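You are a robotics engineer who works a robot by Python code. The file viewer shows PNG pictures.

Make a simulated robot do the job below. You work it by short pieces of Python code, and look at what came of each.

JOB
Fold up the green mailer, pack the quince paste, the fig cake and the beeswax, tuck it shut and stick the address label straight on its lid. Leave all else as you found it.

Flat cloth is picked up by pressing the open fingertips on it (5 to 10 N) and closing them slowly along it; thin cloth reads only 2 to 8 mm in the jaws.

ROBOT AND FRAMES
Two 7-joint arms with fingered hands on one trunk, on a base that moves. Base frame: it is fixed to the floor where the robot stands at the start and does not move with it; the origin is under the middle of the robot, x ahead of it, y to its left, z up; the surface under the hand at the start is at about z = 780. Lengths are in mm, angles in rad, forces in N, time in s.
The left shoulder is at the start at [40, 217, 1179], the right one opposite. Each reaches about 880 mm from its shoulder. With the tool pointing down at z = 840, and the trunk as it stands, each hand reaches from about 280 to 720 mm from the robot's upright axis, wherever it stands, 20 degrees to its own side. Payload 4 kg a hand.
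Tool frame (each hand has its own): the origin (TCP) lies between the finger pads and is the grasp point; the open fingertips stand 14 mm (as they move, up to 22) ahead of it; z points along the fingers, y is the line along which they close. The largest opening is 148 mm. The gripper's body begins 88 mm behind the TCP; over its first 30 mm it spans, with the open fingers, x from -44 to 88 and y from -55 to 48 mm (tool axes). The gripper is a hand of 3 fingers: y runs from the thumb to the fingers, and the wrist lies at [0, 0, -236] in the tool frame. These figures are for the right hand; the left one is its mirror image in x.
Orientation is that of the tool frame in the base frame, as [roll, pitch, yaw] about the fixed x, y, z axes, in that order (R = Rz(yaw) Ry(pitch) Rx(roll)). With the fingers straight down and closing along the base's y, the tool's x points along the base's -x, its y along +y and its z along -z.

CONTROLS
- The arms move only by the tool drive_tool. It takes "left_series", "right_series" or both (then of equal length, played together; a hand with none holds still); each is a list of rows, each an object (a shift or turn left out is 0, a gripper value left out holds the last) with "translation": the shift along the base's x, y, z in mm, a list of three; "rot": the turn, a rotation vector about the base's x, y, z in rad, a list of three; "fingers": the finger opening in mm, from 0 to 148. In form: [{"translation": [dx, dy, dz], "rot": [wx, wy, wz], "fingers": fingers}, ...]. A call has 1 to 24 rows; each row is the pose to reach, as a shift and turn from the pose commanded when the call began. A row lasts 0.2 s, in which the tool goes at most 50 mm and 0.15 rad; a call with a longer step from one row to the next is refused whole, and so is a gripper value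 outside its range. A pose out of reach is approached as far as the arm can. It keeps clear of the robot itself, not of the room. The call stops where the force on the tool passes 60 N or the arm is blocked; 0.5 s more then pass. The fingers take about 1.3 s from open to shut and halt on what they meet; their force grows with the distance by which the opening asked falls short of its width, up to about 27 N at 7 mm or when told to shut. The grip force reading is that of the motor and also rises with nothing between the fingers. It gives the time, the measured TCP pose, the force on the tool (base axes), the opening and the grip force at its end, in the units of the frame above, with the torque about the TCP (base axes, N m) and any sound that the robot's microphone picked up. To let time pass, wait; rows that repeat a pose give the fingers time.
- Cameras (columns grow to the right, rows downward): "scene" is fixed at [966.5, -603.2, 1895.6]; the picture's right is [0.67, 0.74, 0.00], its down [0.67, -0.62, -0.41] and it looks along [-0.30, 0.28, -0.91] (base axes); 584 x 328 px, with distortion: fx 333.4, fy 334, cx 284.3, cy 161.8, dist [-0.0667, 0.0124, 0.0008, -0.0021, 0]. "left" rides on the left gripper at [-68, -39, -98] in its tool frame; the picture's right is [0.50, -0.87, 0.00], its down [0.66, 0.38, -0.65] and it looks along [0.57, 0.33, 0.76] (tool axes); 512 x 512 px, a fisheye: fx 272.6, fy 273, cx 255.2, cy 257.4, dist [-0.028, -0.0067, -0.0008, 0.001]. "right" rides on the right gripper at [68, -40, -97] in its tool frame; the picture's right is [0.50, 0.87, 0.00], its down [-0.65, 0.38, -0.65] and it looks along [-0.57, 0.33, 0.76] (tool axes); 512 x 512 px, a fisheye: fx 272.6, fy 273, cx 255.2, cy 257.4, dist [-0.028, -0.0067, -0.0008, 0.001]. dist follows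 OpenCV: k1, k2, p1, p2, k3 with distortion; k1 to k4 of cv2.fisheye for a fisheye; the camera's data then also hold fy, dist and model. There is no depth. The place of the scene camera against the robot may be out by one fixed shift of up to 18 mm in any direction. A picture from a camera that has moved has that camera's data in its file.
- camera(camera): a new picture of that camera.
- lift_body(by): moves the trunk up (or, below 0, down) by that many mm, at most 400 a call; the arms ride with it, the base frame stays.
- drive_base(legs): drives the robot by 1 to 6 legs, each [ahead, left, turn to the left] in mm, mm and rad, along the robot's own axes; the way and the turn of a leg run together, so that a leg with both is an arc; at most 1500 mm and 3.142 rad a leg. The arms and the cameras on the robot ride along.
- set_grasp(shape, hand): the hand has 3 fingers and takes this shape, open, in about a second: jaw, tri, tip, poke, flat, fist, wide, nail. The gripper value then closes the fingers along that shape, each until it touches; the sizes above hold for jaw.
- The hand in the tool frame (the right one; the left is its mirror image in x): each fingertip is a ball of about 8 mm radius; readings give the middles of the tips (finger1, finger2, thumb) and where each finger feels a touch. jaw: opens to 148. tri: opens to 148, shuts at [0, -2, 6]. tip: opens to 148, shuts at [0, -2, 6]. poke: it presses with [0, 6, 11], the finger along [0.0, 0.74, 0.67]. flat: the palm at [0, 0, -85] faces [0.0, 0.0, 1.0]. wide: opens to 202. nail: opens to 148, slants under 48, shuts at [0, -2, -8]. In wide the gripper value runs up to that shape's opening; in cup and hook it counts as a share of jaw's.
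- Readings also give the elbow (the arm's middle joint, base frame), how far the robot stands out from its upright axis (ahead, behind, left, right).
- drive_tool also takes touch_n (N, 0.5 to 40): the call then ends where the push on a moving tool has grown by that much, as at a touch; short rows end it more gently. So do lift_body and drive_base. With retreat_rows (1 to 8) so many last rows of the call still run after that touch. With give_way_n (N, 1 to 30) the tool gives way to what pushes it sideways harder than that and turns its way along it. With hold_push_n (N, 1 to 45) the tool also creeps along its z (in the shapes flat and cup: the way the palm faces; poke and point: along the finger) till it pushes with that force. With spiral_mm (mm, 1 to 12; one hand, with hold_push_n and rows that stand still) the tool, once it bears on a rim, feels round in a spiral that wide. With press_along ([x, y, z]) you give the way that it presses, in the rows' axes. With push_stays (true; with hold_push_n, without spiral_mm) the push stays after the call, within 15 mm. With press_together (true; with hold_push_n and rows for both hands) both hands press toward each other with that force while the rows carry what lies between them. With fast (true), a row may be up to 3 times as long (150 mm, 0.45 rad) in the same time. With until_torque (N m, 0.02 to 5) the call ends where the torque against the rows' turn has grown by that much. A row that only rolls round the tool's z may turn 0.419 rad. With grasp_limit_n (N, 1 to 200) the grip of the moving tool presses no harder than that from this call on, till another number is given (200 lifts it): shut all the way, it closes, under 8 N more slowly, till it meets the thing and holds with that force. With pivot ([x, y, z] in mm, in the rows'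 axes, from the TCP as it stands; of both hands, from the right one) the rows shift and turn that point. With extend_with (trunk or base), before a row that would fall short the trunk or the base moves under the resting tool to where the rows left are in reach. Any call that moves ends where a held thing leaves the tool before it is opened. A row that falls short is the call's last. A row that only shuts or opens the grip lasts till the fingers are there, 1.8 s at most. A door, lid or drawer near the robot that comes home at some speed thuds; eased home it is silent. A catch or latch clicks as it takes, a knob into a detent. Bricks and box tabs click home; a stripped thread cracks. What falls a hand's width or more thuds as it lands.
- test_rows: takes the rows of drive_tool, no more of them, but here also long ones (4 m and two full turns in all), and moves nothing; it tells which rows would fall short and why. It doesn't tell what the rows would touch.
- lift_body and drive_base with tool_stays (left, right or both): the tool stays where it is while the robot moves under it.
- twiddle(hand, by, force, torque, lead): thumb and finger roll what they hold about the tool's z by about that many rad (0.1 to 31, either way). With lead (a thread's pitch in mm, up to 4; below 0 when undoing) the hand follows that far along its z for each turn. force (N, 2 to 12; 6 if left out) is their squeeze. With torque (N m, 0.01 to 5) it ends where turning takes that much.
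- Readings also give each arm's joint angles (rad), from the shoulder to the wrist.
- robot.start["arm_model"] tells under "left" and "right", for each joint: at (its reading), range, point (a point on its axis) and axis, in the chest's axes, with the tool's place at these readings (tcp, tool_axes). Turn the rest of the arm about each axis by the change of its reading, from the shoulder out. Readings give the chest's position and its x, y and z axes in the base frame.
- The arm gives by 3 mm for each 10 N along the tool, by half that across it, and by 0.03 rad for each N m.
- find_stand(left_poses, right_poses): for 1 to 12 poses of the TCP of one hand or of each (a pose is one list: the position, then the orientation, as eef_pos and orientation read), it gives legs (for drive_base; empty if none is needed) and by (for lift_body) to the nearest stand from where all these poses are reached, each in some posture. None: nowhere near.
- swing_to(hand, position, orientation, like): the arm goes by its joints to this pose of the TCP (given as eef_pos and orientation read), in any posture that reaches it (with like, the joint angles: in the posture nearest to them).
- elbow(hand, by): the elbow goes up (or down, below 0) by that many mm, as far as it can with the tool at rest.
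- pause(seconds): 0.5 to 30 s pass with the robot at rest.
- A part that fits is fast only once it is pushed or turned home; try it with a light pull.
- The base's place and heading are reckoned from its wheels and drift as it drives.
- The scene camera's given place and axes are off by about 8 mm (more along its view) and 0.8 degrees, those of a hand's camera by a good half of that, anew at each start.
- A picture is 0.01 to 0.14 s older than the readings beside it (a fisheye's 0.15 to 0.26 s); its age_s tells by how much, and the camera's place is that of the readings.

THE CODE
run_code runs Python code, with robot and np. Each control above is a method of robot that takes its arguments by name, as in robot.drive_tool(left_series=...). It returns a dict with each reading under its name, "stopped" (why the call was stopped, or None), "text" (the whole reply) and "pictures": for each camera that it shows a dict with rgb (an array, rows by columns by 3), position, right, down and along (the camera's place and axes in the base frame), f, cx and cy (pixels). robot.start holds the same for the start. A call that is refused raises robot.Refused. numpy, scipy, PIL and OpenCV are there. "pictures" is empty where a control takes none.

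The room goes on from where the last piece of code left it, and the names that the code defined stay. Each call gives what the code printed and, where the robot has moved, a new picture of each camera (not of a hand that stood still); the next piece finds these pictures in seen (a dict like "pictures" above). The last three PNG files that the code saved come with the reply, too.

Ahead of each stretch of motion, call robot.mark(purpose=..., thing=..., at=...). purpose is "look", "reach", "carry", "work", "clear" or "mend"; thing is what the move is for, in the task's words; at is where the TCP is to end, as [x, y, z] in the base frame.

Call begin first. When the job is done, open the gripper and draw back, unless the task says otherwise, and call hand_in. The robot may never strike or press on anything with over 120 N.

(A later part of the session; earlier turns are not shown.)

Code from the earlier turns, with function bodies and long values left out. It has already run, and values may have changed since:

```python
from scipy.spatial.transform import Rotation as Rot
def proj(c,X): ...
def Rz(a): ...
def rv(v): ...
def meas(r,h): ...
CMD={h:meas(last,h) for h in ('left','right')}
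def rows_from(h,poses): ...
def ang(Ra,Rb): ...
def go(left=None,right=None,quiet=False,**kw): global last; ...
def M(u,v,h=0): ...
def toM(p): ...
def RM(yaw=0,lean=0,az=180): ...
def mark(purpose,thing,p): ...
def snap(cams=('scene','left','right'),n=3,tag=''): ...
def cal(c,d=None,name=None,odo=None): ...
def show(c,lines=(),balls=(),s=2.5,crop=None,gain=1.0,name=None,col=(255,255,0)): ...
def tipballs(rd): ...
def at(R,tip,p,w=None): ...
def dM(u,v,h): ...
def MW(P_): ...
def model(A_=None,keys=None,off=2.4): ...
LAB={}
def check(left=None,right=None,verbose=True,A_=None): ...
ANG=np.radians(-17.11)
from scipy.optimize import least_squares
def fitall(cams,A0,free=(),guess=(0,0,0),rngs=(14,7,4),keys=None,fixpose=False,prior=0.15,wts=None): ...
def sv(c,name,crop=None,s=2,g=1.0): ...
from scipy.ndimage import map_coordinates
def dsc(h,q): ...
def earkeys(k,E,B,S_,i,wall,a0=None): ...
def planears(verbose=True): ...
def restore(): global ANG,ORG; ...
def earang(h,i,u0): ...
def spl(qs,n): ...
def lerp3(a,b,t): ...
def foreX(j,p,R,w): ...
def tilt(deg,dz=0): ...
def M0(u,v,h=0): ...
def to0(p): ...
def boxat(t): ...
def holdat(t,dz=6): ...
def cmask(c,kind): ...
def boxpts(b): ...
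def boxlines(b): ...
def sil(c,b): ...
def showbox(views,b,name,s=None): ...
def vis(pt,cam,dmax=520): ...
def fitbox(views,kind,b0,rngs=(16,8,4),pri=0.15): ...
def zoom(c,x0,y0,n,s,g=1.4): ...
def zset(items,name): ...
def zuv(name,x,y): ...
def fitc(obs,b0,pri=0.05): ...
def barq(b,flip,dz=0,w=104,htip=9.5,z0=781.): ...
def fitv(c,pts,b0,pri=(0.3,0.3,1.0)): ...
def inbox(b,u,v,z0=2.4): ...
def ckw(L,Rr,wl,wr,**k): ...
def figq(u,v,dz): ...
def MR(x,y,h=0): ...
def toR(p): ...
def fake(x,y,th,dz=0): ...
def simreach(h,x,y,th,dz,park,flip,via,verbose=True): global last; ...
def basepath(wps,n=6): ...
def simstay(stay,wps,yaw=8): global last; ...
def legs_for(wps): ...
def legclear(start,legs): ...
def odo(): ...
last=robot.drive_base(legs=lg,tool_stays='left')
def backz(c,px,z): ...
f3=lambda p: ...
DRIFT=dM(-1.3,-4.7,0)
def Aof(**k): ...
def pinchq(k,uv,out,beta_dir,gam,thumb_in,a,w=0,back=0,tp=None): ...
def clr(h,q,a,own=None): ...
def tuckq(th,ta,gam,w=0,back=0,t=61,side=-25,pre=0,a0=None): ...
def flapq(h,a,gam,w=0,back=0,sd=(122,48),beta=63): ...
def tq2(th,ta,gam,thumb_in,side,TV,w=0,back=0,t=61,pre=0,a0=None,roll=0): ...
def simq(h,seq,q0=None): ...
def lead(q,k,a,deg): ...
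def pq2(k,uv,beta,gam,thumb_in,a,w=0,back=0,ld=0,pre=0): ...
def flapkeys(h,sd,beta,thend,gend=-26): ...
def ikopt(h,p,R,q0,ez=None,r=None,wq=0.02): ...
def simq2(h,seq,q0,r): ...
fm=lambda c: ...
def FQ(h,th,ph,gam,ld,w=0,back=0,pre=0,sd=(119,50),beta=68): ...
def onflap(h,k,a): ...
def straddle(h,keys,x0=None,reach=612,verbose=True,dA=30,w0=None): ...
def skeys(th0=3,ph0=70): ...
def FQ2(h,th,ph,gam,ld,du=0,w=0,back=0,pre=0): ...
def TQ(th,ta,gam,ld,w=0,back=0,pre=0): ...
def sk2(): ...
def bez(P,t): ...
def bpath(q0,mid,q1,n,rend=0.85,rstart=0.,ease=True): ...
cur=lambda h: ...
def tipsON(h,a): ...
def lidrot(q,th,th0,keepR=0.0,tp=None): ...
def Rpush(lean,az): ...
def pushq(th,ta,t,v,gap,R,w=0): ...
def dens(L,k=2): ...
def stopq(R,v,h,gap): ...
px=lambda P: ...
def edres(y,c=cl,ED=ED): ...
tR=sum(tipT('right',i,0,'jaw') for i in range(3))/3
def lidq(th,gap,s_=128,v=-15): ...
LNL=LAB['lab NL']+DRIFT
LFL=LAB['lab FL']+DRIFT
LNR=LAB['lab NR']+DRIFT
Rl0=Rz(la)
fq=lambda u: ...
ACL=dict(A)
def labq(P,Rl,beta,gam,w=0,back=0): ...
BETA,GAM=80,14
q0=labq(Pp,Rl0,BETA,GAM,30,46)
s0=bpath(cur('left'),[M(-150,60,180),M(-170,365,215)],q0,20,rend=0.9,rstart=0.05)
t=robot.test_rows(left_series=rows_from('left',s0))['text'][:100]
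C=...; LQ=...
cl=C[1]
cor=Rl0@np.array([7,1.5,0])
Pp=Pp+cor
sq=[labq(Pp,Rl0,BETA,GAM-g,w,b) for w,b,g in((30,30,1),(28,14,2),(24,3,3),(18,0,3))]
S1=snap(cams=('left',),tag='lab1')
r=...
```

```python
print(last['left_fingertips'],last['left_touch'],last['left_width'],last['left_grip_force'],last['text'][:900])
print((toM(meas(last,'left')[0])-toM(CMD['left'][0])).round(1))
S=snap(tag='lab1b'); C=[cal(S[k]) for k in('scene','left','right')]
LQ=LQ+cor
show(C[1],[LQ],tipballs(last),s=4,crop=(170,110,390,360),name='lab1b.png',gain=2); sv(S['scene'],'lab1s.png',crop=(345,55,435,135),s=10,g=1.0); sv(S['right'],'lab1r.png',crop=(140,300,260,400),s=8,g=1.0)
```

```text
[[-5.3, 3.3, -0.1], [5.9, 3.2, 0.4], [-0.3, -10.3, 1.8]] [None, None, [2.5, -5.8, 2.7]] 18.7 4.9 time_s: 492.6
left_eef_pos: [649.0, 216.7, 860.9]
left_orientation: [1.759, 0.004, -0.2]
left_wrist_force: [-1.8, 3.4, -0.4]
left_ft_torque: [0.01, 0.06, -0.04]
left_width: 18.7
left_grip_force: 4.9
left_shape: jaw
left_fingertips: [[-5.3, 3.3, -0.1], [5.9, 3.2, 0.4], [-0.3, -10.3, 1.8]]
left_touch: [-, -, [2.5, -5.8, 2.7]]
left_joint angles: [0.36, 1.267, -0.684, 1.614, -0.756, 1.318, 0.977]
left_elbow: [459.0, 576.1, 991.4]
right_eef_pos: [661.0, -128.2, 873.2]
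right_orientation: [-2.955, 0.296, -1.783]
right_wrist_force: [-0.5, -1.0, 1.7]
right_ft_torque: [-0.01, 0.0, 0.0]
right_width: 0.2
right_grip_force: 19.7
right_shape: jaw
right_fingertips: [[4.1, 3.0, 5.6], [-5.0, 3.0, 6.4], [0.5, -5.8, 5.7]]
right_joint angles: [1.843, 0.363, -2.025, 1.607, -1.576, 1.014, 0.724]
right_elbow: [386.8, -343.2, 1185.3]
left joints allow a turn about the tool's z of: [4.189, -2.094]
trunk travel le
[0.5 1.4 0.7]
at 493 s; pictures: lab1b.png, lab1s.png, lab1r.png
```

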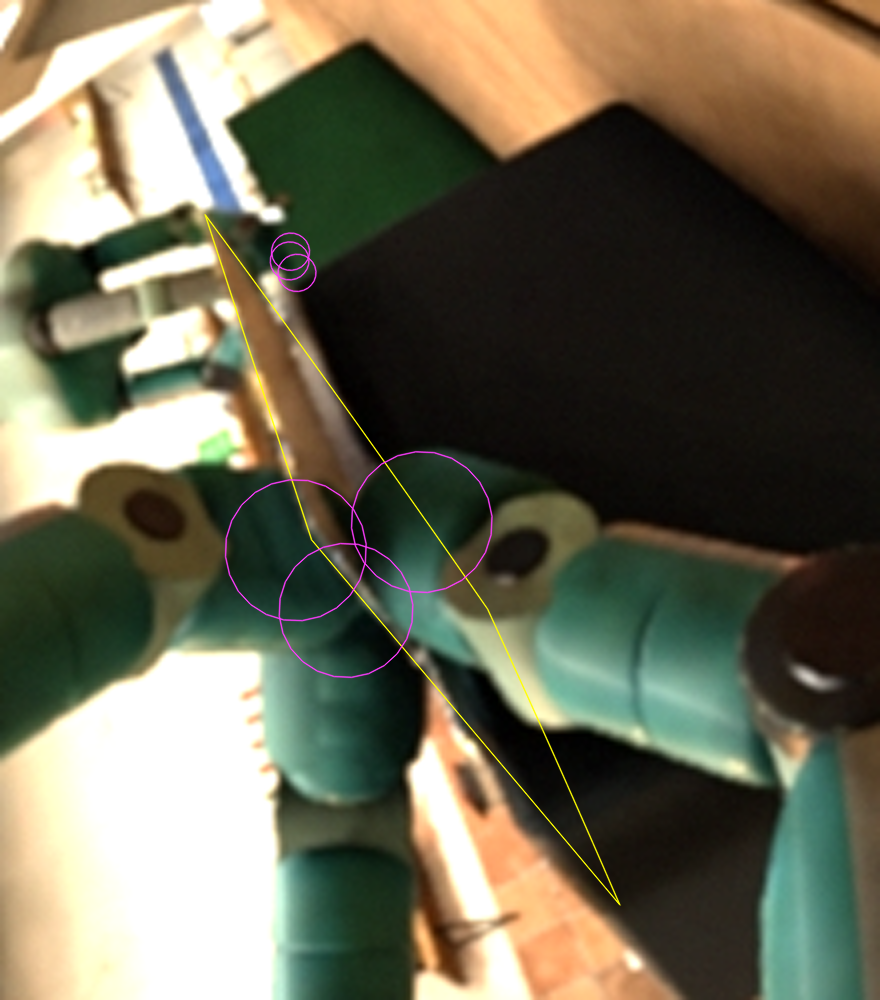

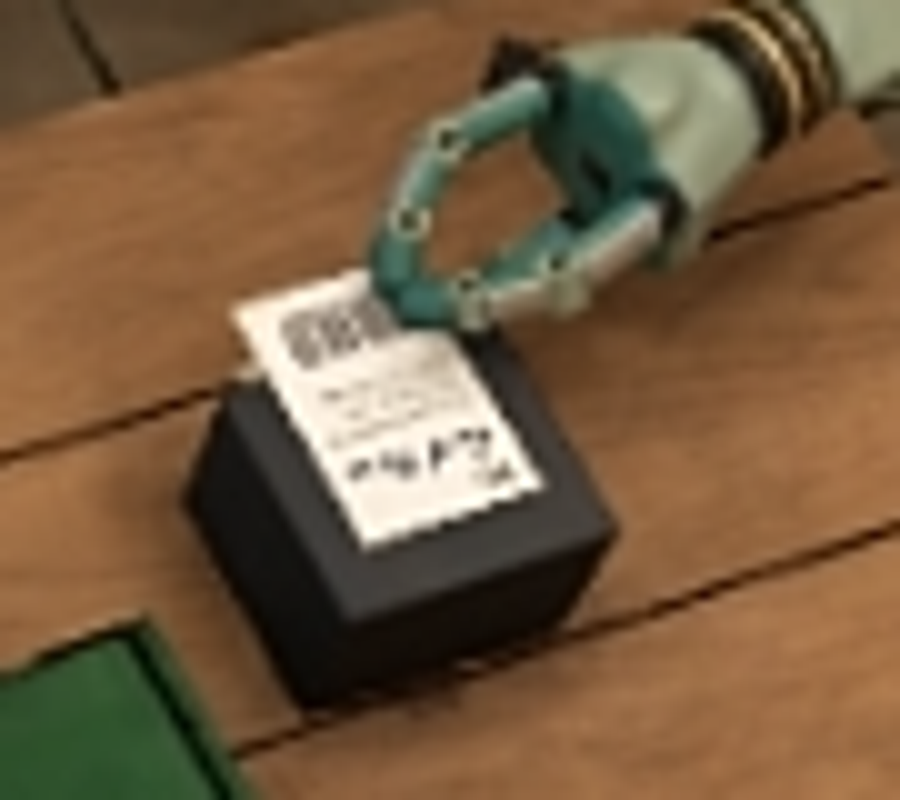

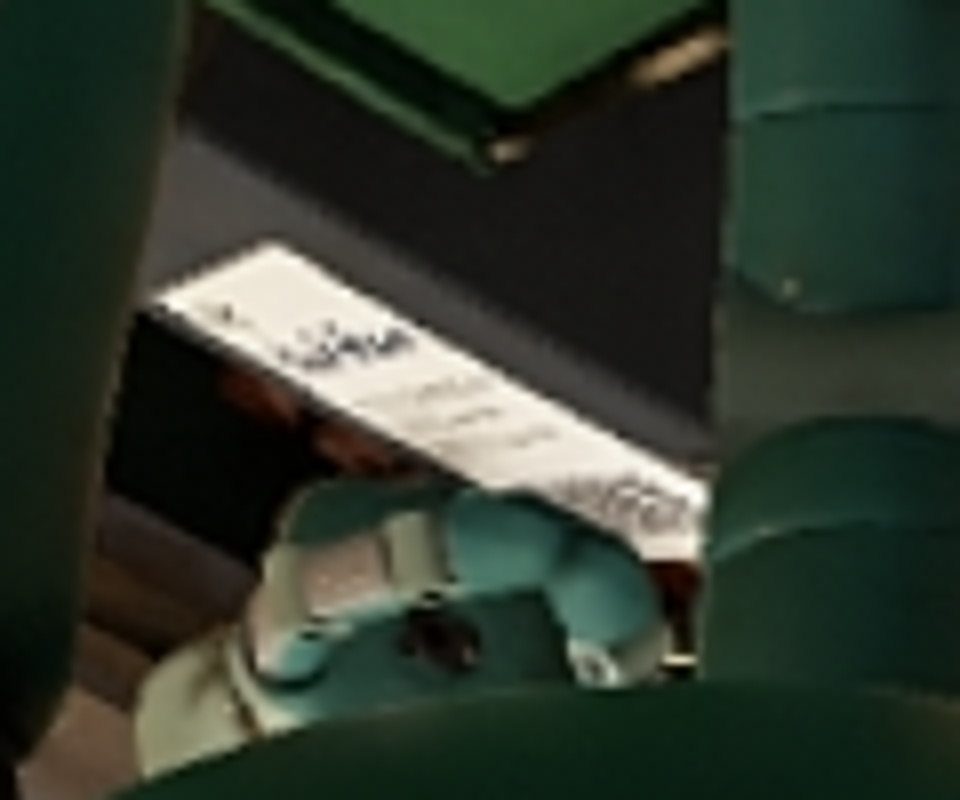

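```python
qg=(CMD['left'][0],CMD['left'][1],0)
mark('carry','address label',qg[0]+[0,0,25])
r=go(left=[qg],grasp_limit_n=10); print(r['left_fingertips'])
r=go(left=[(qg[0]+[0,0,z]+Rl0@[u,0.5,0],qg[1],0) for z,u in((3,0),(7,0),(12,0.5),(18,1.5),(25,3))],touch_n=7); print(r['left_fingertips'])
S=snap(tag='lab3'); sv(S['left'],'lab3.png',crop=(130,60,420,420),s=2.7,g=2); sv(S['scene'],'lab3s.png',crop=(345,50,435,135),s=10,g=1.0); sv(S['right'],'lab3r.png',crop=(140,300,260,400),s=8,g=1.0)
```

```text
t 493.5 stopped: None
  left [649.1, 217.0, 860.6] [1.763, 0.003, -0.2] F [-3.0, 3.8, 0.0] T [0.04, 0.02, -0.03] w 14.1 g 9.8
  | left_mean force: [-3.02, 2.72, -0.06]
  | left_touch: [-, -, [3.1, -7.2, 3.4]]
  | right_mean force: [-0.09, -0.2, 1.24]
  | left joints allow a turn about the tool's z of: [4.189, -2.094]
  | stops so far: 2
[[-5.1, 2.8, 1.8], [6.8, 2.6, 1.8], [-0.5, -10.3, 2.7]]
t 494.9 stopped: stopped in row 5 (left hand): the force on the tool changed by as much as was asked; the commanded pose now lies on the row's line, as far along as the tool got
  left [645.9, 217.6, 867.8] [1.765, 0.005, -0.202] F [-3.3, 1.6, -1.2] T [0.04, 0.05, 0.02] w 11.2 g 9.4
  | left_touch: [-, -, [3.5, -7.3, 5.0]]
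  | left joints allow a turn about the tool's z of: [4.189, -2.094]
  | stops so far: 2
  | stopped in row 5 (left hand): the force on the tool changed by as much as was asked; the commanded pose now lies on the row's line, as far along as the tool got
[[-4.4, 2.0, 1.8], [5.9, 2.7, 2.2], [-0.2, -11.9, 3.6]]
at 495 s; pictures: scene, left, lab3.png, lab3s.png, lab3r.png
```

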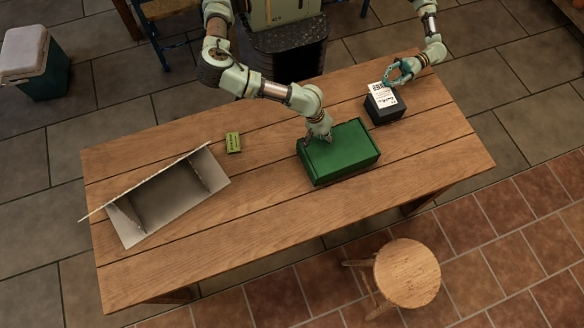

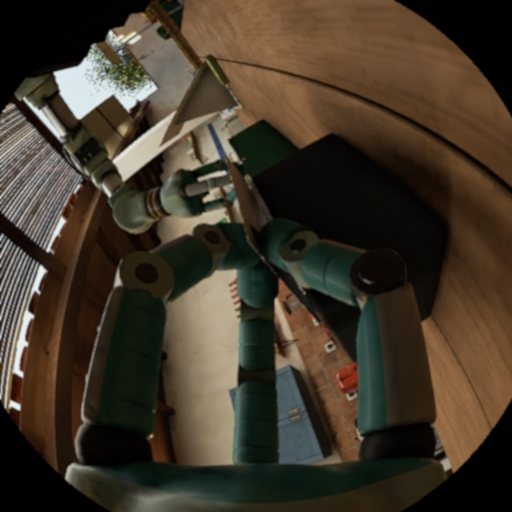

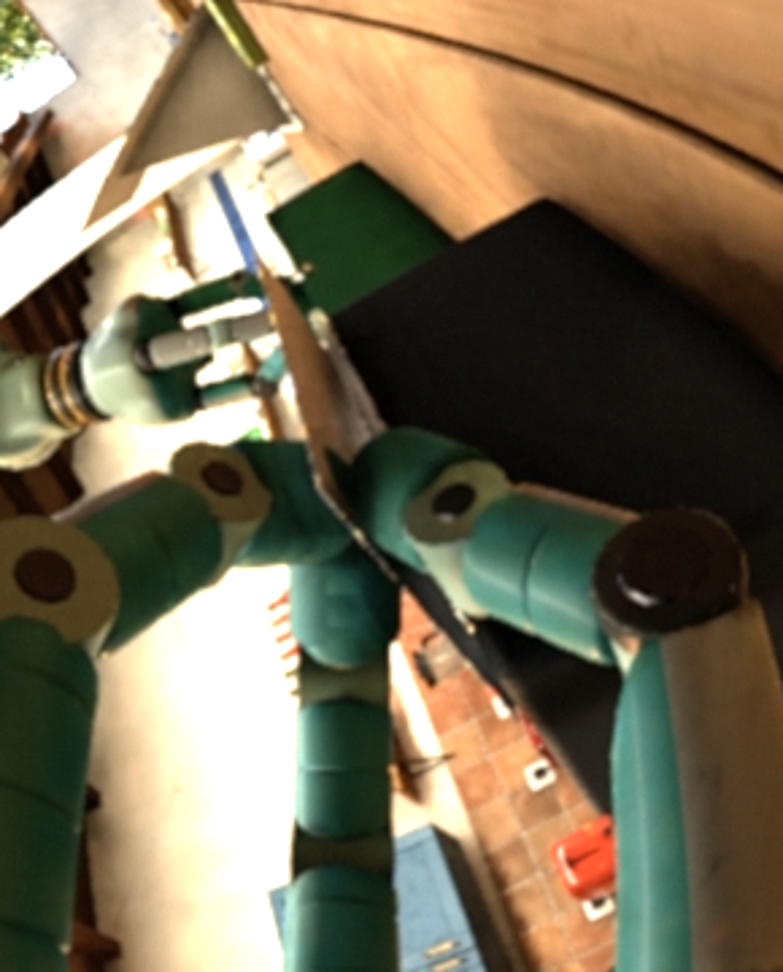

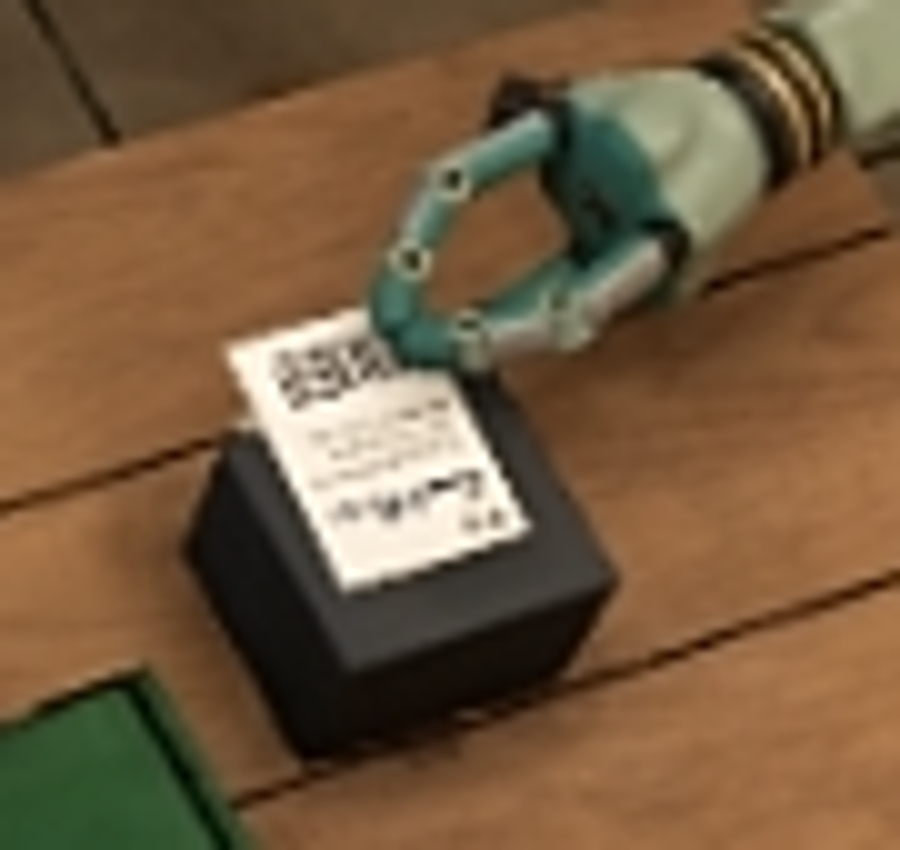

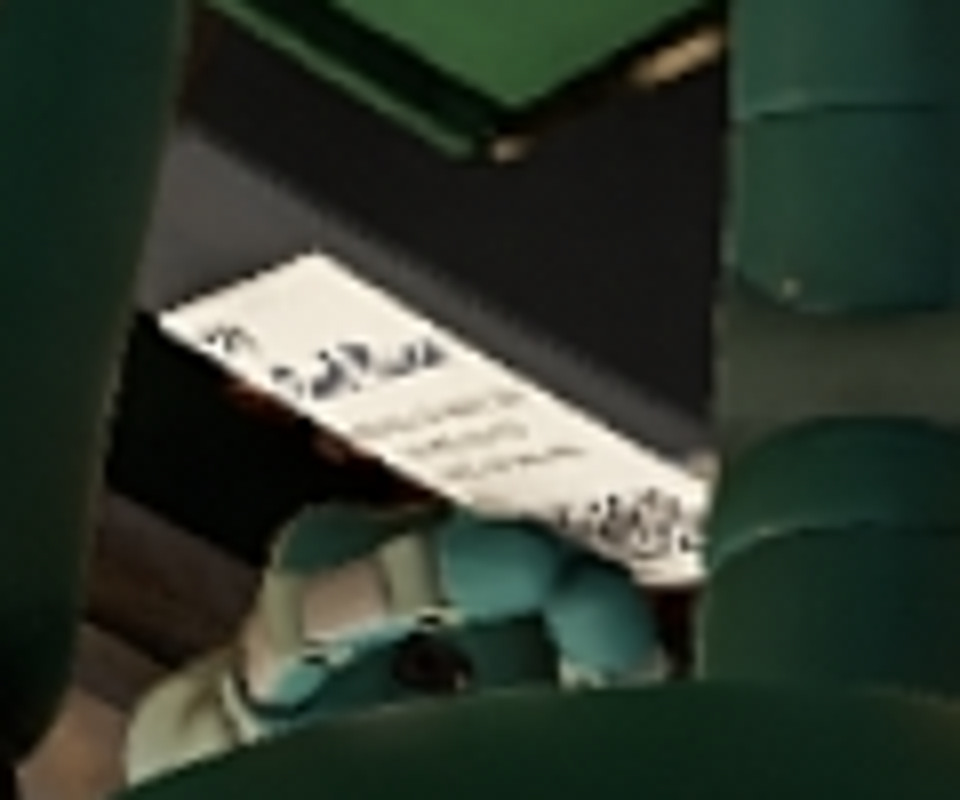

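```python
qg=(CMD['left'][0],CMD['left'][1],0)
mark('carry','address label',qg[0]+[0,0,30]+Rl0@[-22,0,0])
r=go(left=[(qg[0]+[0,0,z]+Rl0@[u,0,0],qg[1],0) for u,z in((-4,-0.5),(-9,0),(-14,3),(-18,9),(-21,18),(-22,30))],touch_n=9); print(r['left_fingertips'])
S=snap(tag='lab4'); sv(S['left'],'lab4.png',crop=(130,60,420,420),s=2.7,g=2); sv(S['scene'],'lab4s.png',crop=(345,45,435,135),s=10,g=1.0); sv(S['right'],'lab4r.png',crop=(140,300,300,420),s=6,g=1.0)
```

```text
t 497.2 stopped: None
  left [628.0, 226.6, 897.8] [1.765, 0.002, -0.2] F [0.0, -0.6, -0.5] T [-0.01, 0.0, 0.0] w 6.8 g 6.9
  | left_touch: [-, -, [-0.1, -4.2, 4.4]]
  | left joints allow a turn about the tool's z of: [4.363, -2.094]
  | stops so far: 2
[[-4.7, 2.9, 4.0], [7.2, 3.0, 3.8], [-0.1, -9.5, 4.3]]
at 497 s; pictures: scene, left, lab4.png, lab4s.png, lab4r.png
```

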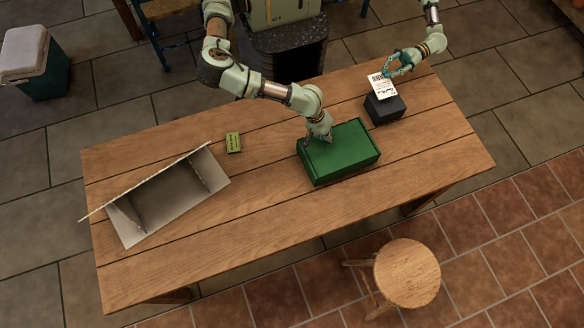

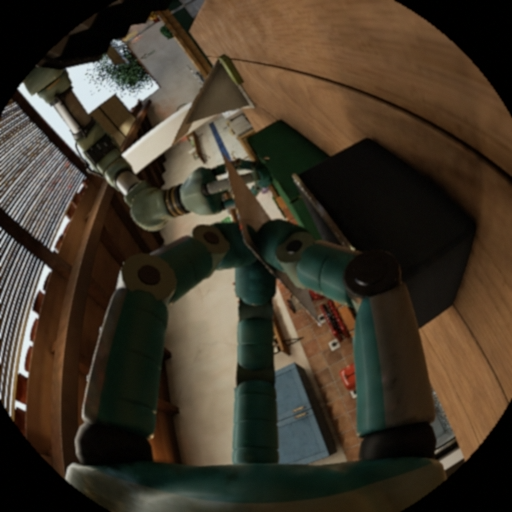

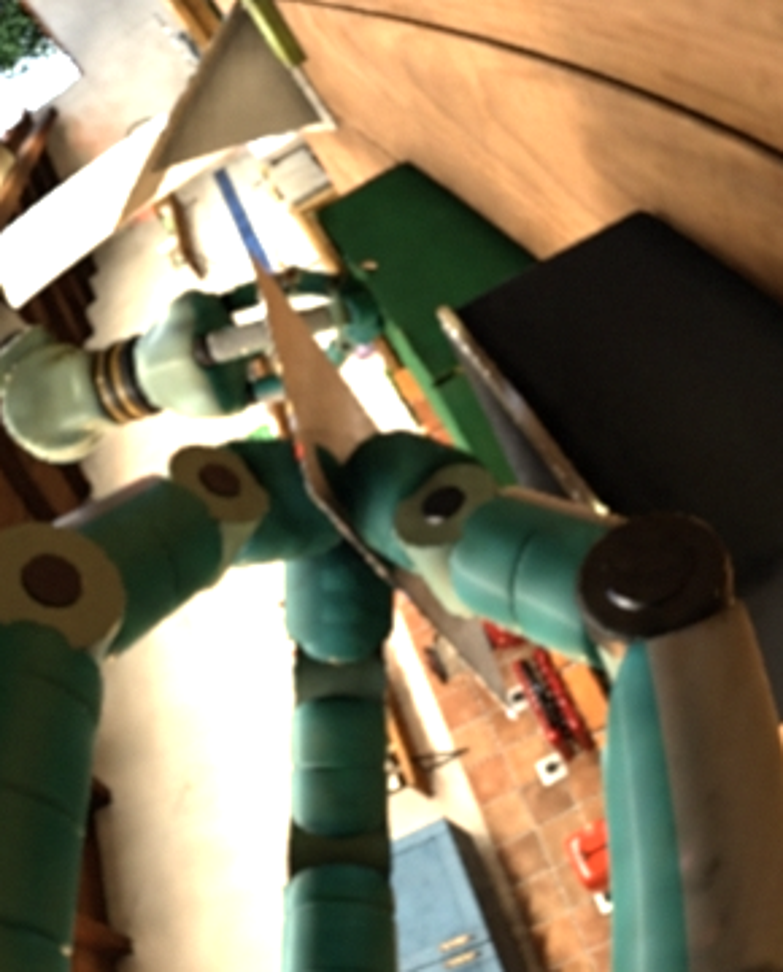

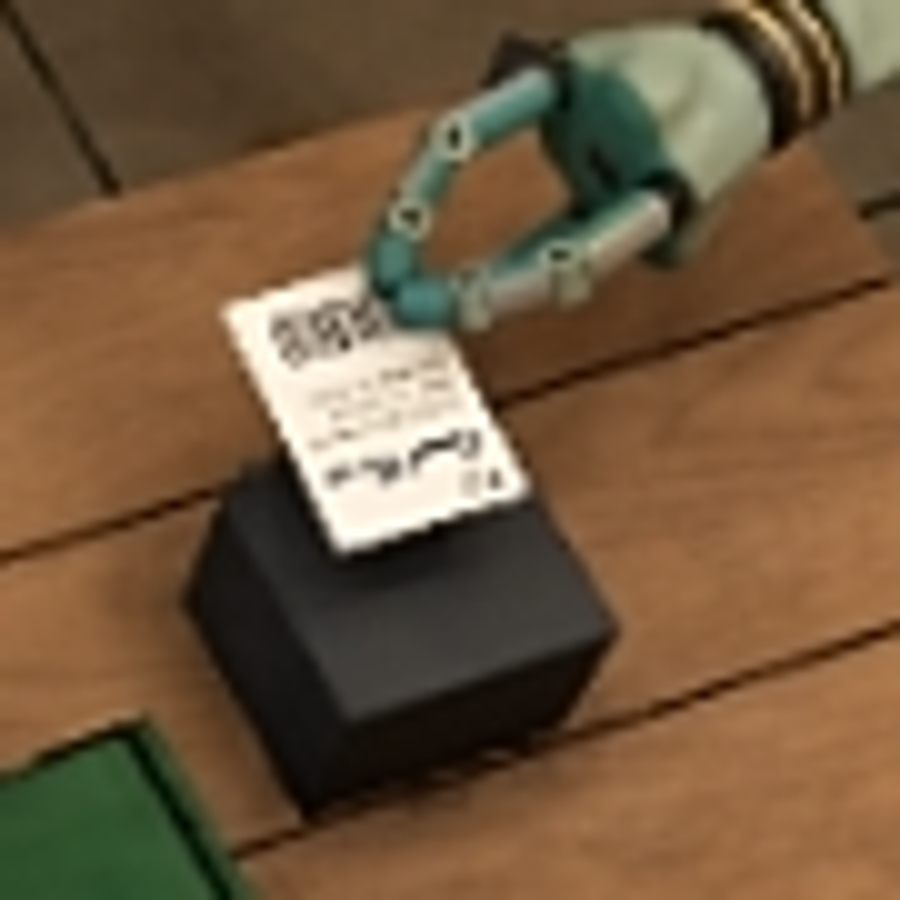

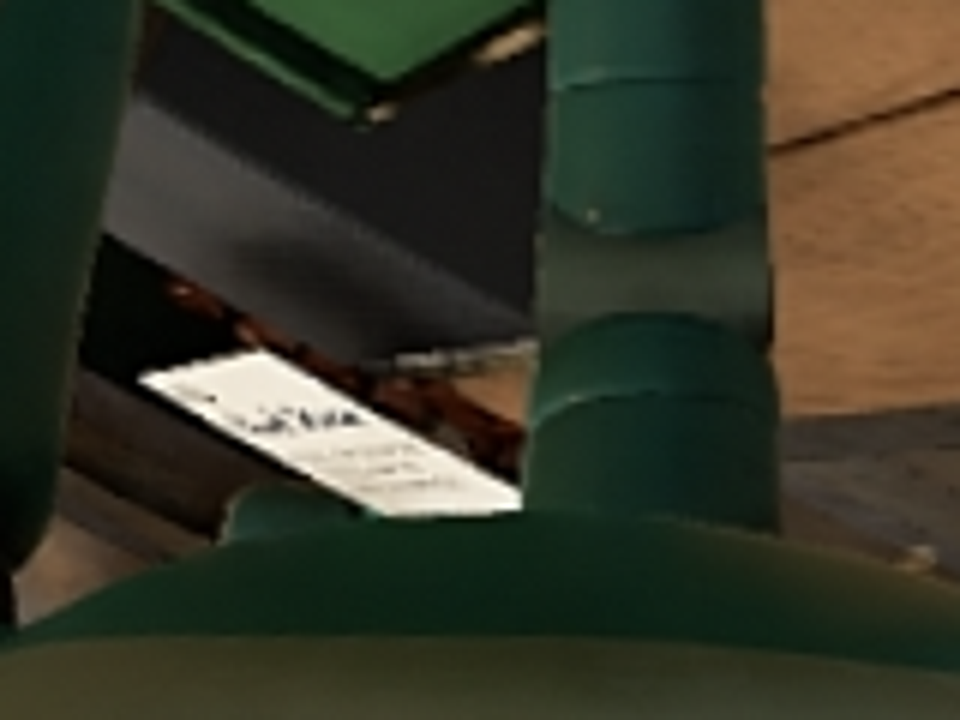

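```python
C=[cal(S[k]) for k in('scene','left','right')]
LC={'NL':(-57.5,38.5),'NR':(-57.5,-38.5),'FR':(57.5,-38.5),'FL':(57.5,38.5)}
cv=lambda p,o,s:(np.array(p,float)+0.5)/s-0.5+o
OB=[(1,'NR',cv((252,258),(130,60),2.7)),(1,'NL',cv((308,490),(130,60),2.7)),(1,'FL',cv((512,712),(130,60),2.7)),
    (0,'NR',cv((220,306),(345,45),10)),(0,'FR',cv((338,555),(345,45),10)),(0,'FL',cv((532,492),(345,45),10)),
    (2,'FR',cv((262,348),(140,300),6)),(2,'FL',cv((135,378),(140,300),6))]
def labfit(C,OB,p0,R0,tip=None):
    def f(x):
        R=rv(x[3:6]/100)@R0; o=[]
        for ci,k,uv in OB:
            P=p0+x[:3]+R@np.r_[LC[k],0]+(x[6:9] if ci==0 else x[9:12] if ci==2 else 0); o+=list((proj(C[ci],P[None])[0]-uv)*(2.5 if ci==0 else 1))
        o+=list(x[6:12]*0.12)
        if tip is not None: o.append((tip-p0-x[:3])@R[:,2]*1.0)
        return np.array(o)
    s=least_squares(f,np.zeros(12)); x=s.x; print('res',s.fun[:2*len(OB)].round(1),'cam shifts',x[6:].round(1)); return p0+x[:3],rv(x[3:6]/100)@R0
pm,Rm=meas(last,'left'); T=np.array(last['left_fingertips']); tip=pm+Rm@((T[0]+T[1])/4+T[2]/2)
pL,RL=labfit(C,OB,tip+Rl0@[42,-27,0],Rl0,tip)
print(Rot.from_matrix(Rz(-ANG)@RL).as_euler('xyz',degrees=True).round(1),((tip-pL)@RL).round(1))
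LpT,LRT=(pL-pm)@Rm,Rm.T@RL; print(LRT.round(2))
def lablines(p,R): return [np.array([p+R@np.r_[LC[k],0] for k in('NL','NR','FR','FL','NL')])]
show(C[1],lablines(pL,RL),[],s=3,crop=(170,110,390,380),name='lab4b.png',gain=2); show(C[0],lablines(pL,RL),tipballs(last),s=10,crop=(345,45,435,135),name='lab4c.png');
```

```text
res [-0.3 -0.7  0.6 -0.1  0.5  0.2 -0.2  0.8  0.5 -0.8 -0.3  0.2  0.   0.1 -0.1 -0.1] cam shifts [-4.5  4.1  8.2 -5.   0.6 -1. ]
[ 5.1  1.  -5.8] [-44.   32.6  -2.1]
[[ 0.97  0.23 -0.01]
 [ 0.03 -0.1   0.99]
 [ 0.23 -0.97 -0.1 ]]
at 497 s; pictures: lab4b.png, lab4c.png
```

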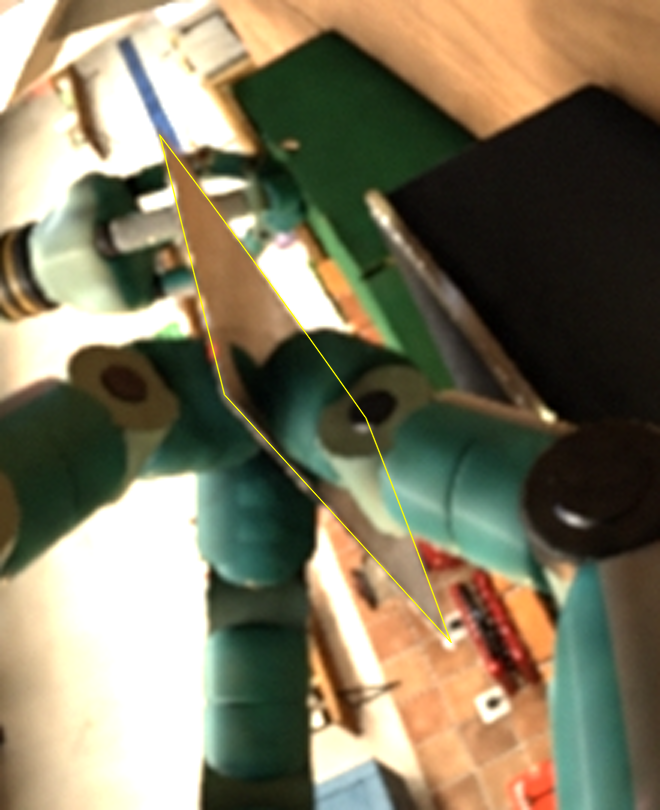

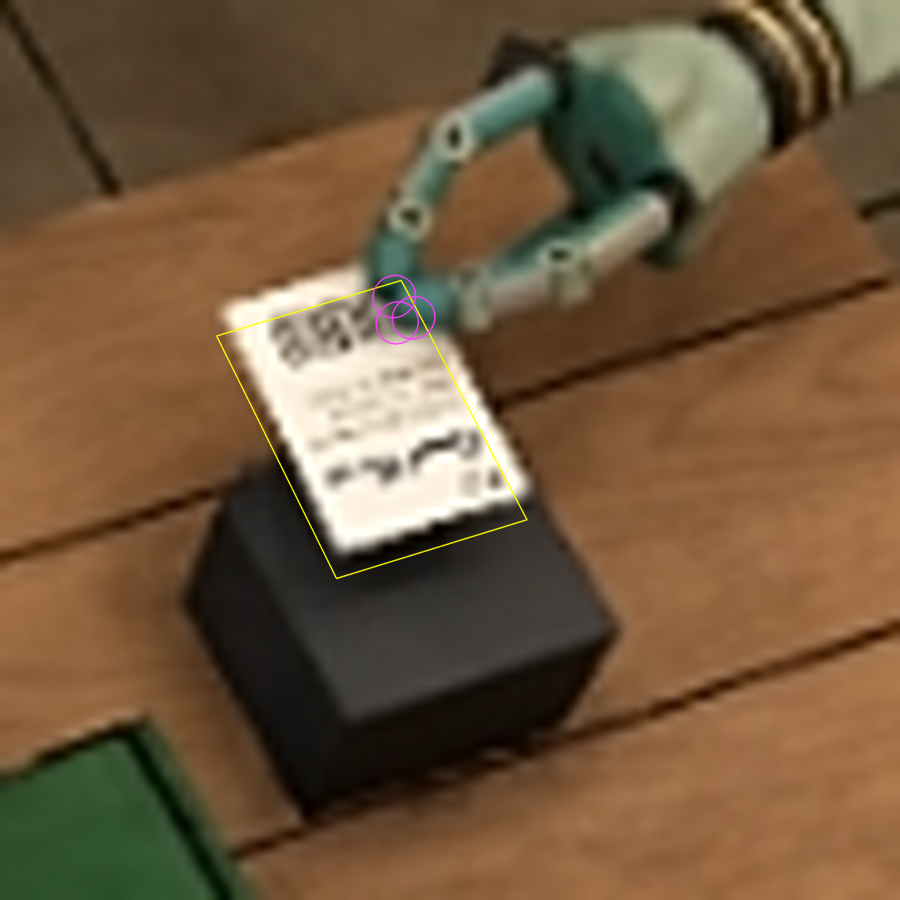

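```python
LV=-18; LU=2.0; TILT=25
def placeq(dz,tilt=TILT,du=0,dv=0):
    R=Rz(ANG)@rv(np.array([1.,0,0])*np.radians(tilt)); p=M(LU+du,LV-38.5+dv,80.5+dz)+R@[0,38.5,0]
    Rh=R@LRT.T; return (p-Rh@LpT,Rh,0)
qh=placeq(16); print(toM(qh[0]).round(),(-(Rz(-ANG)@qh[1])[:,2]).round(2),fm(clr('left',placeq(0),ACL)))
sL=bpath(cur('left'),[M(-195,265,175),M(-60,90,180)],qh,14,rend=0.9)
Rpin=RM(96,27,262); qRh=at(Rpin,tR,M(-12,-72,135),0)
sR=bpath(cur('right'),[M(-40,-36,125)],qRh,5)
check(sL,sR); print([clr('left',q,ACL)[0][0] for q in sL]); check([placeq(0)],[at(Rpin,tR,M(-12,-49,95),0)])
t=robot.test_rows(left_series=rows_from('left',sL),right_series=rows_from('right',sR+[qRh]*9))['text'][:100]; print(t[:50])
if t.startswith('every'):
    mark('carry','address label',placeq(0)[0])
    r=go(sL,sR); print(r['left_fingertips'])
    S=snap(tag='lab5'); C=[cal(S[k]) for k in('scene','left','right')]
    pm,Rm=meas(last,'left'); m=model(ACL,['lid','front','back','spL','spR'],2.4*0)+lablines(pm+Rm@LpT,Rm@LRT)
    show(C[1],m,[],s=2,name='lab5l.png',gain=1.4); show(C[2],m,[],s=2,name='lab5r.png',gain=1.2); show(C[0],m,[],s=8,crop=(280,95,400,200),name='lab5s.png');
```

```text
[-43.  10. 129.] [-0.23  0.83  0.5 ] [(11, 'lid', 'f2.0'), (20, 'tuck', 'f2.0'), (21, 'front', 'f2.0')]
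14 rows {'l -ik': (-0.1, 13), 'l disp': (25, 0, 'f2.1'), 'l table': (92, 0, 'cam'), 'r -ik': (-0.0, 0), 'r table': (91, 0, 'f0.2'), 'hands': (59, 13, 'f1.2', 'f1.2')}
  left [ 1.12  0.69 -1.15  1.78 -1.78  0.88  2.42] elbow [-262.  429.  206.]
  right [ 1.8   0.46 -1.91  1.36 -1.32  1.21  0.24] elbow [-241. -355.  393.]
[24, 29, 38, 46, 51, 54, 59, 57, 48, 43, 41, 36, 31, 27]
1 rows {'l -ik': (-0.0, 0), 'l disp': (88, 0, 'cam'), 'l table': (90, 0, 'f2.0'), 'r -ik': (-0.3, 0), 'r board': (112, 0, 'fore'), 'r table': (84, 0, 'f0.2'), 'hands': (33, 0, 'f1.2', 'f1.1')}
  left [ 1.14  0.7  -1.22  1.77 -1.73  0.81  2.41] elbow [-263.  431.  208.]
  right [ 1.73  0.42 -1.92  1.35 -1.35  1.12  0.3 ] elbow [-231. -340.  370.]
every row is in reach
left fingertips at the last 
t 500.5 stopped: None
  left [677.8, -89.8, 910.1] [2.1, -0.098, -0.128] F [0.5, 0.5, 0.4] T [-0.03, -0.02, 0.0] w 6.1 g 7.2
  right [675.0, -181.5, 924.9] [-3.021, 0.457, -1.771] F [0.2, -0.3, -0.4] T [0.0, 0.01, -0.02] w 0.2 g 20.2
  | left_touch: [-, -, [-0.5, -4.6, 3.6]]
  | left joints allow a turn about the tool's z of: [5.411, -1.396]
  | right joints allow a turn about the tool's z of: [3.142, -3.142]
  | stops so far: 2
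[[-4.7, 2.9, 4.0], [6.5, 2.9, 4.1], [-0.1, -9.5, 4.3]]
at 501 s; pictures: scene, right, left, lab5l.png, lab5r.png, lab5s.png
```

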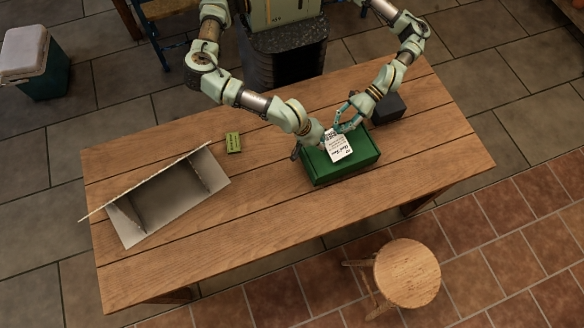

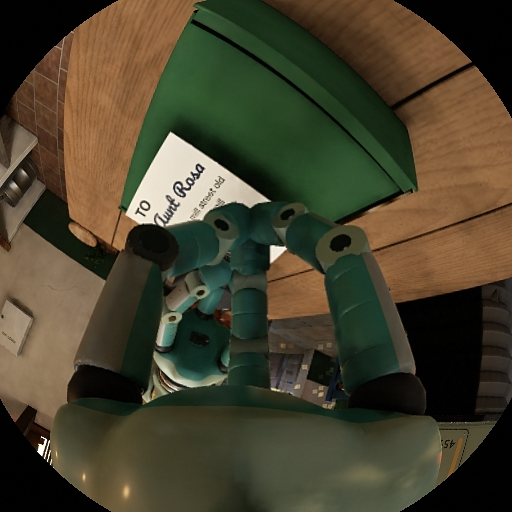

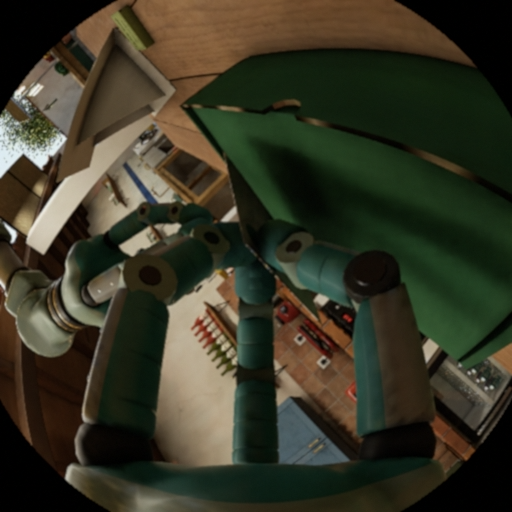

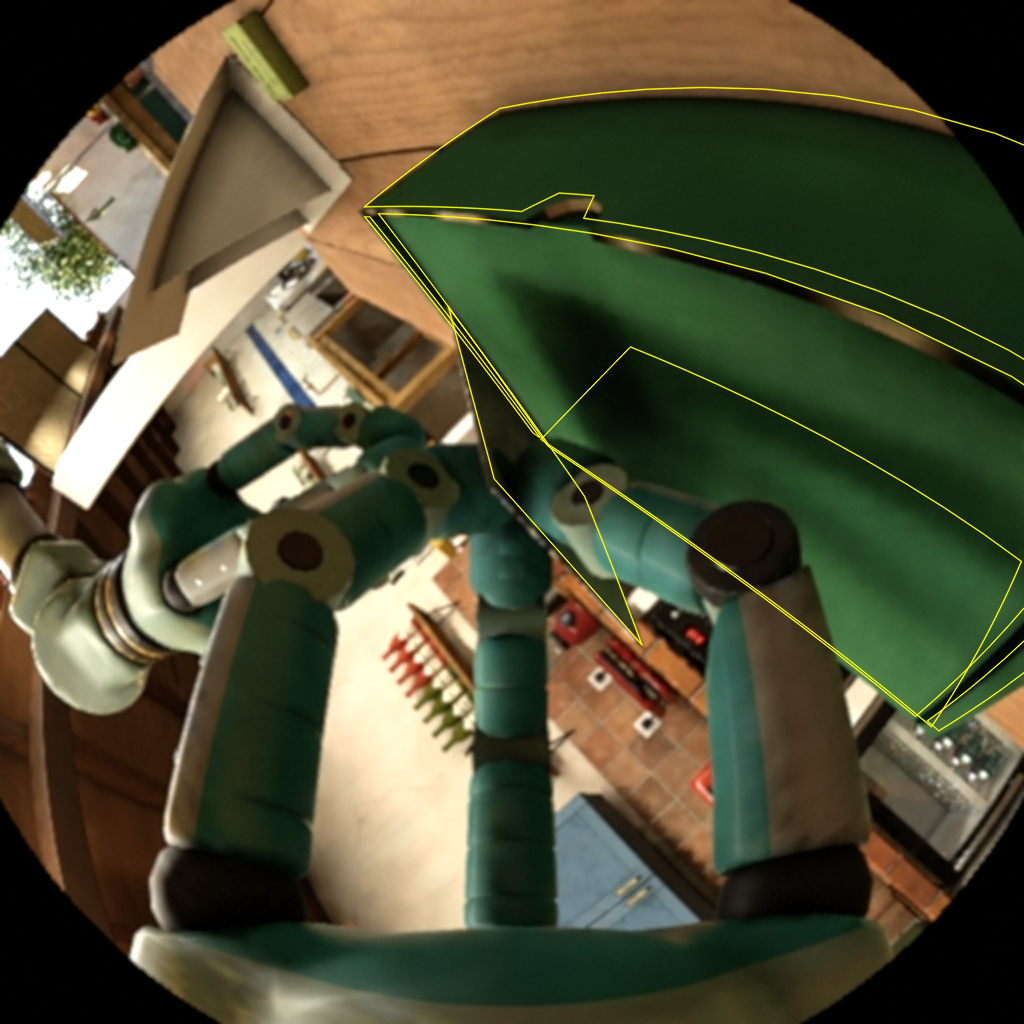

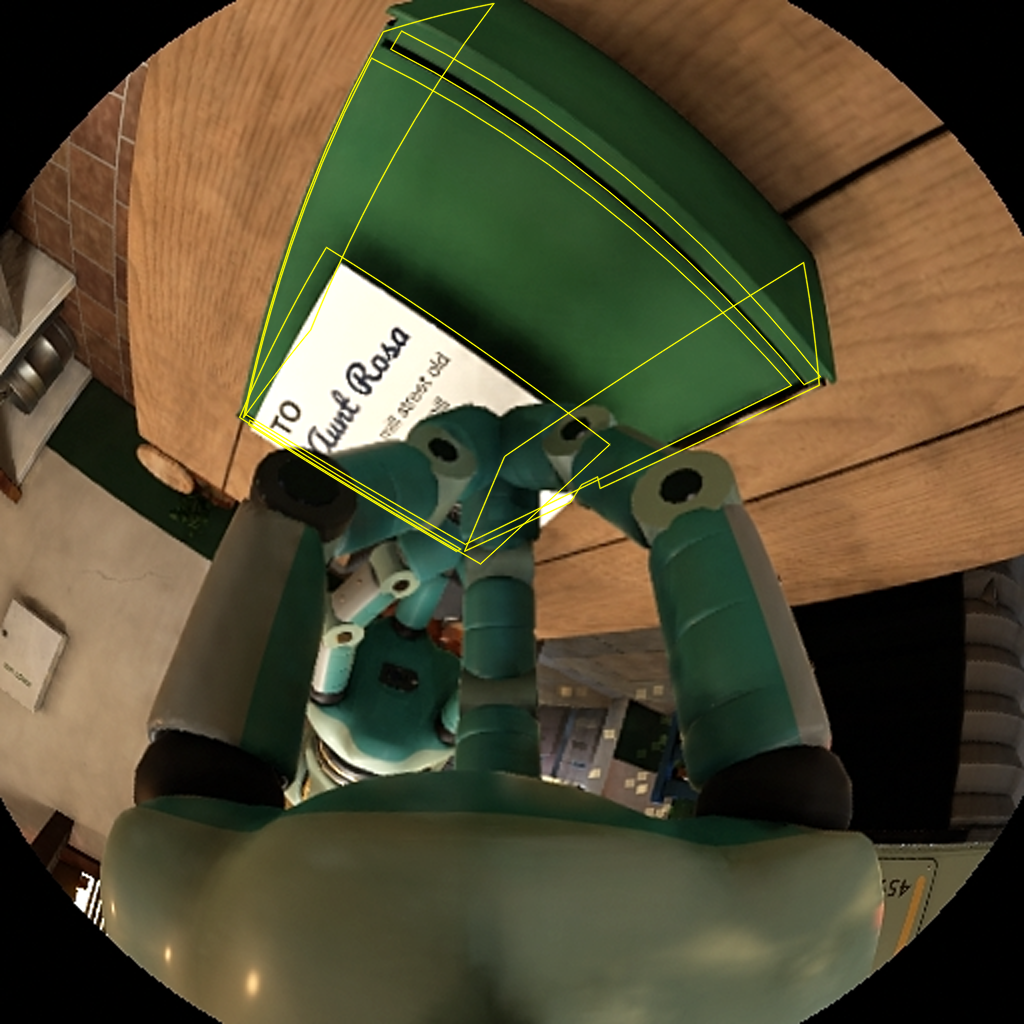

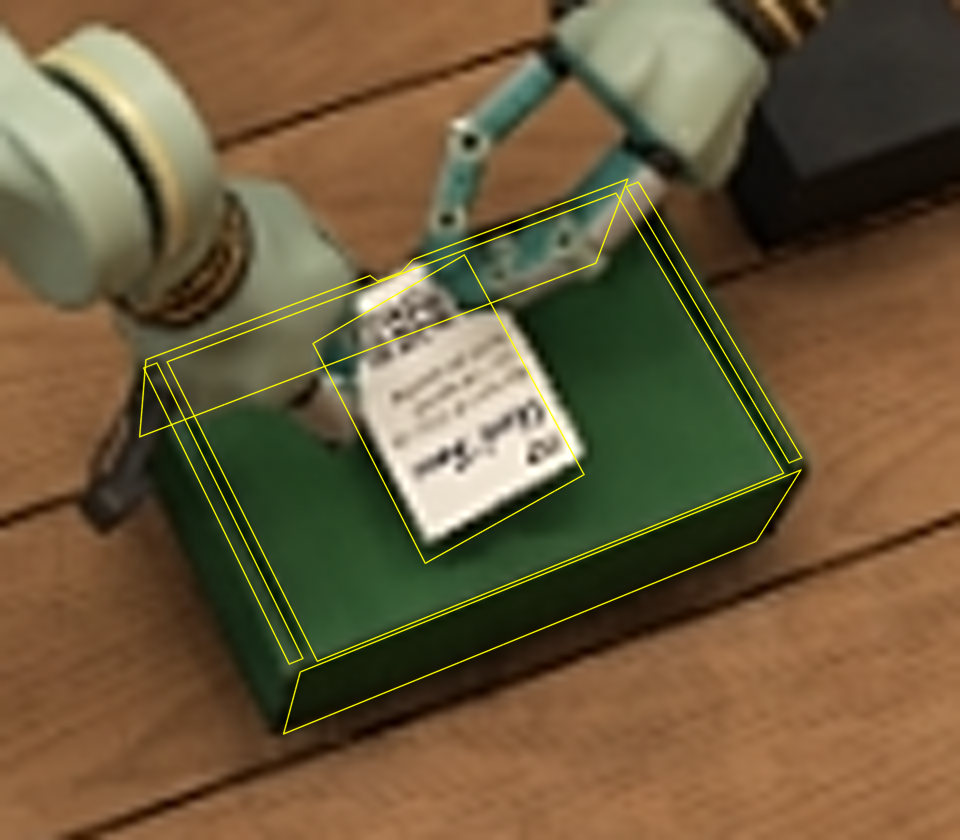

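```python
KC=['floor','front','back','outL','outR','spL','spR','lid']
XC=[fitall([c],ACL,keys=KC,rngs=(6,4,3),prior=0.05) for c in C]
def white(c): 
    im=c['rgb'].astype(float); return np.minimum(im[...,0],im[...,2])
def labedges(c,p,R,rng):
    Wt=white(c); out=[]; K=['NL','NR','FR','FL']
    for a,b in zip(K,K[1:]+K[:1]):
        a2,b2=np.array(LC[a]),np.array(LC[b]); Tn=(b2-a2)/np.linalg.norm(b2-a2); N=np.array([-Tn[1],Tn[0]]); N*=np.sign(N@-a2)
        for t in np.linspace(0.06,0.94,22):
            s=a2+(b2-a2)*t; U=proj(c,np.array([p+R@np.r_[s,0],p+R@np.r_[s+Tn,0],p+R@np.r_[s+N,0]])); n=np.array([-(U[1]-U[0])[1],(U[1]-U[0])[0]]); n/=np.linalg.norm(n); n*=np.sign(n@(U[2]-U[0]))
            ts=np.linspace(-rng,rng,41); uv=U[0]+ts[:,None]*n; v=map_coordinates(Wt,[uv[:,1],uv[:,0]],order=1); rgb=[map_coordinates(c['rgb'][...,k].astype(float),[uv[:4,1],uv[:4,0]],order=1).mean() for k in range(3)]
            lo=v[:4].mean(); hi=v.max()
            if hi<140 or lo>75 or not(rgb[1]>rgb[2]*1.25 and rgb[1]>rgb[0]): continue
            lev=(lo+hi)/2; i=np.where(v>lev)[0][0]
            if i<3: continue
            f=(lev-v[i-1])/(v[i]-v[i-1]); out.append((s,uv[i-1]*(1-f)+uv[i]*f,n,a+b))
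    return out
def cam_world(x,P): return MW(toM(P)@Rz(np.radians(x[2])).T+[x[0],x[1],0])
def reljoint(C,XC,p0,R0,cams=(0,2),tiltprior=1.0,zprior=0.5):
    x=np.zeros(6)
    for rng in((4,10),(2.5,5),(2,3.5)):
        E={}
        for ci in cams:
            Rx=Rz(np.radians(XC[ci][2])); E[ci]=labedges(C[ci],cam_world(XC[ci],p0+x[:3]),Rx@rv(x[3:]/100)@R0,rng[ci>0])
        def f(y):
            R=rv(y[3:]/100)@R0; o=[]
            for ci in cams:
                s=np.array([np.r_[e[0],0] for e in E[ci]]); U=proj(C[ci],cam_world(XC[ci],p0+y[:3]+s@R.T)); o+=list(((U-np.array([e[1] for e in E[ci]]))*np.array([e[2] for e in E[ci]])).sum(1)*(2 if ci==0 else 1))
            return np.r_[o,y[:2]*0.02,y[2]*zprior,y[3:5]*tiltprior]
        s=least_squares(f,x,loss='soft_l1'); x=s.x
    R=rv(x[3:]/100)@R0; p=p0+x[:3]
    print(cams,{ci:{k:sum(e[3]==k for e in E[ci]) for k in('NLNR','NRFR','FRFL','FLNL')} for ci in cams},'med %.2f'%np.median(np.abs(s.fun)))
    print('   euler',Rot.from_matrix(Rz(-ANG)@R).as_euler('xyz',degrees=True).round(1),'NR',toM(p+R@[-57.5,-38.5,0]).round(1),'FR',toM(p+R@[57.5,-38.5,0]).round(1)); return p,R
p0=pm+Rm@LpT+dM(-5,2,0); R0=Rm@LRT; print(Rot.from_matrix(Rz(-ANG)@R0).as_euler('xyz',degrees=True).round(1),toM(pm+Rm@LpT+R0@[57.5,-38.5,0]).round(1))
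for cams in((0,),(2,),(0,2)): pJ,RJ=reljoint(C,XC,p0,R0,cams)
```

```text
shift [-0.71  0.09 -0.16] {} med 0.78 {'s:floor': 54, 's:front': 6, 's:back': 45, 's:outL': 30, 's:outR': 18, 's:spL': 19, 's:lid': 6}
shift [ 3.51  2.25 -0.91] {} med 0.61 {'l:floor': 27, 'l:front': 36, 'l:outL': 4, 'l:outR': 16, 'l:spL': 4, 'l:spR': 9, 'l:lid': 7}
shift [ 2.85 -3.21 -0.77] {} med 0.65 {'r:floor': 20, 'r:front': 9, 'r:back': 35, 'r:outL': 1, 'r:outR': 32, 'r:spL': 1, 'r:lid': 33}
[25.  -0.3 -0.6] [ 62.7 -56.4  96.6]
(0,) {0: {'NLNR': 1, 'NRFR': 11, 'FRFL': 22, 'FLNL': 15}} med 0.12
   euler [25.  -0.2 -0.4] NR [-59.5 -50.4  96.3] FR [ 55.5 -51.1  96.8]
(2,) {2: {'NLNR': 0, 'NRFR': 17, 'FRFL': 22, 'FLNL': 1}} med 0.05
   euler [24.8 -0.2 -0.5] NR [-58.6 -37.2  85.7] FR [ 56.4 -38.2  86.1]
(0, 2) {0: {'NLNR': 0, 'NRFR': 11, 'FRFL': 22, 'FLNL': 15}, 2: {'NLNR': 0, 'NRFR': 16, 'FRFL': 22, 'FLNL': 0}} med 0.36
   euler [24.2  1.   0.3] NR [-60.7 -50.7  98.3] FR [ 54.2 -50.1  96.3]
at 501 s; pictures: none, as the robot has not moved
```

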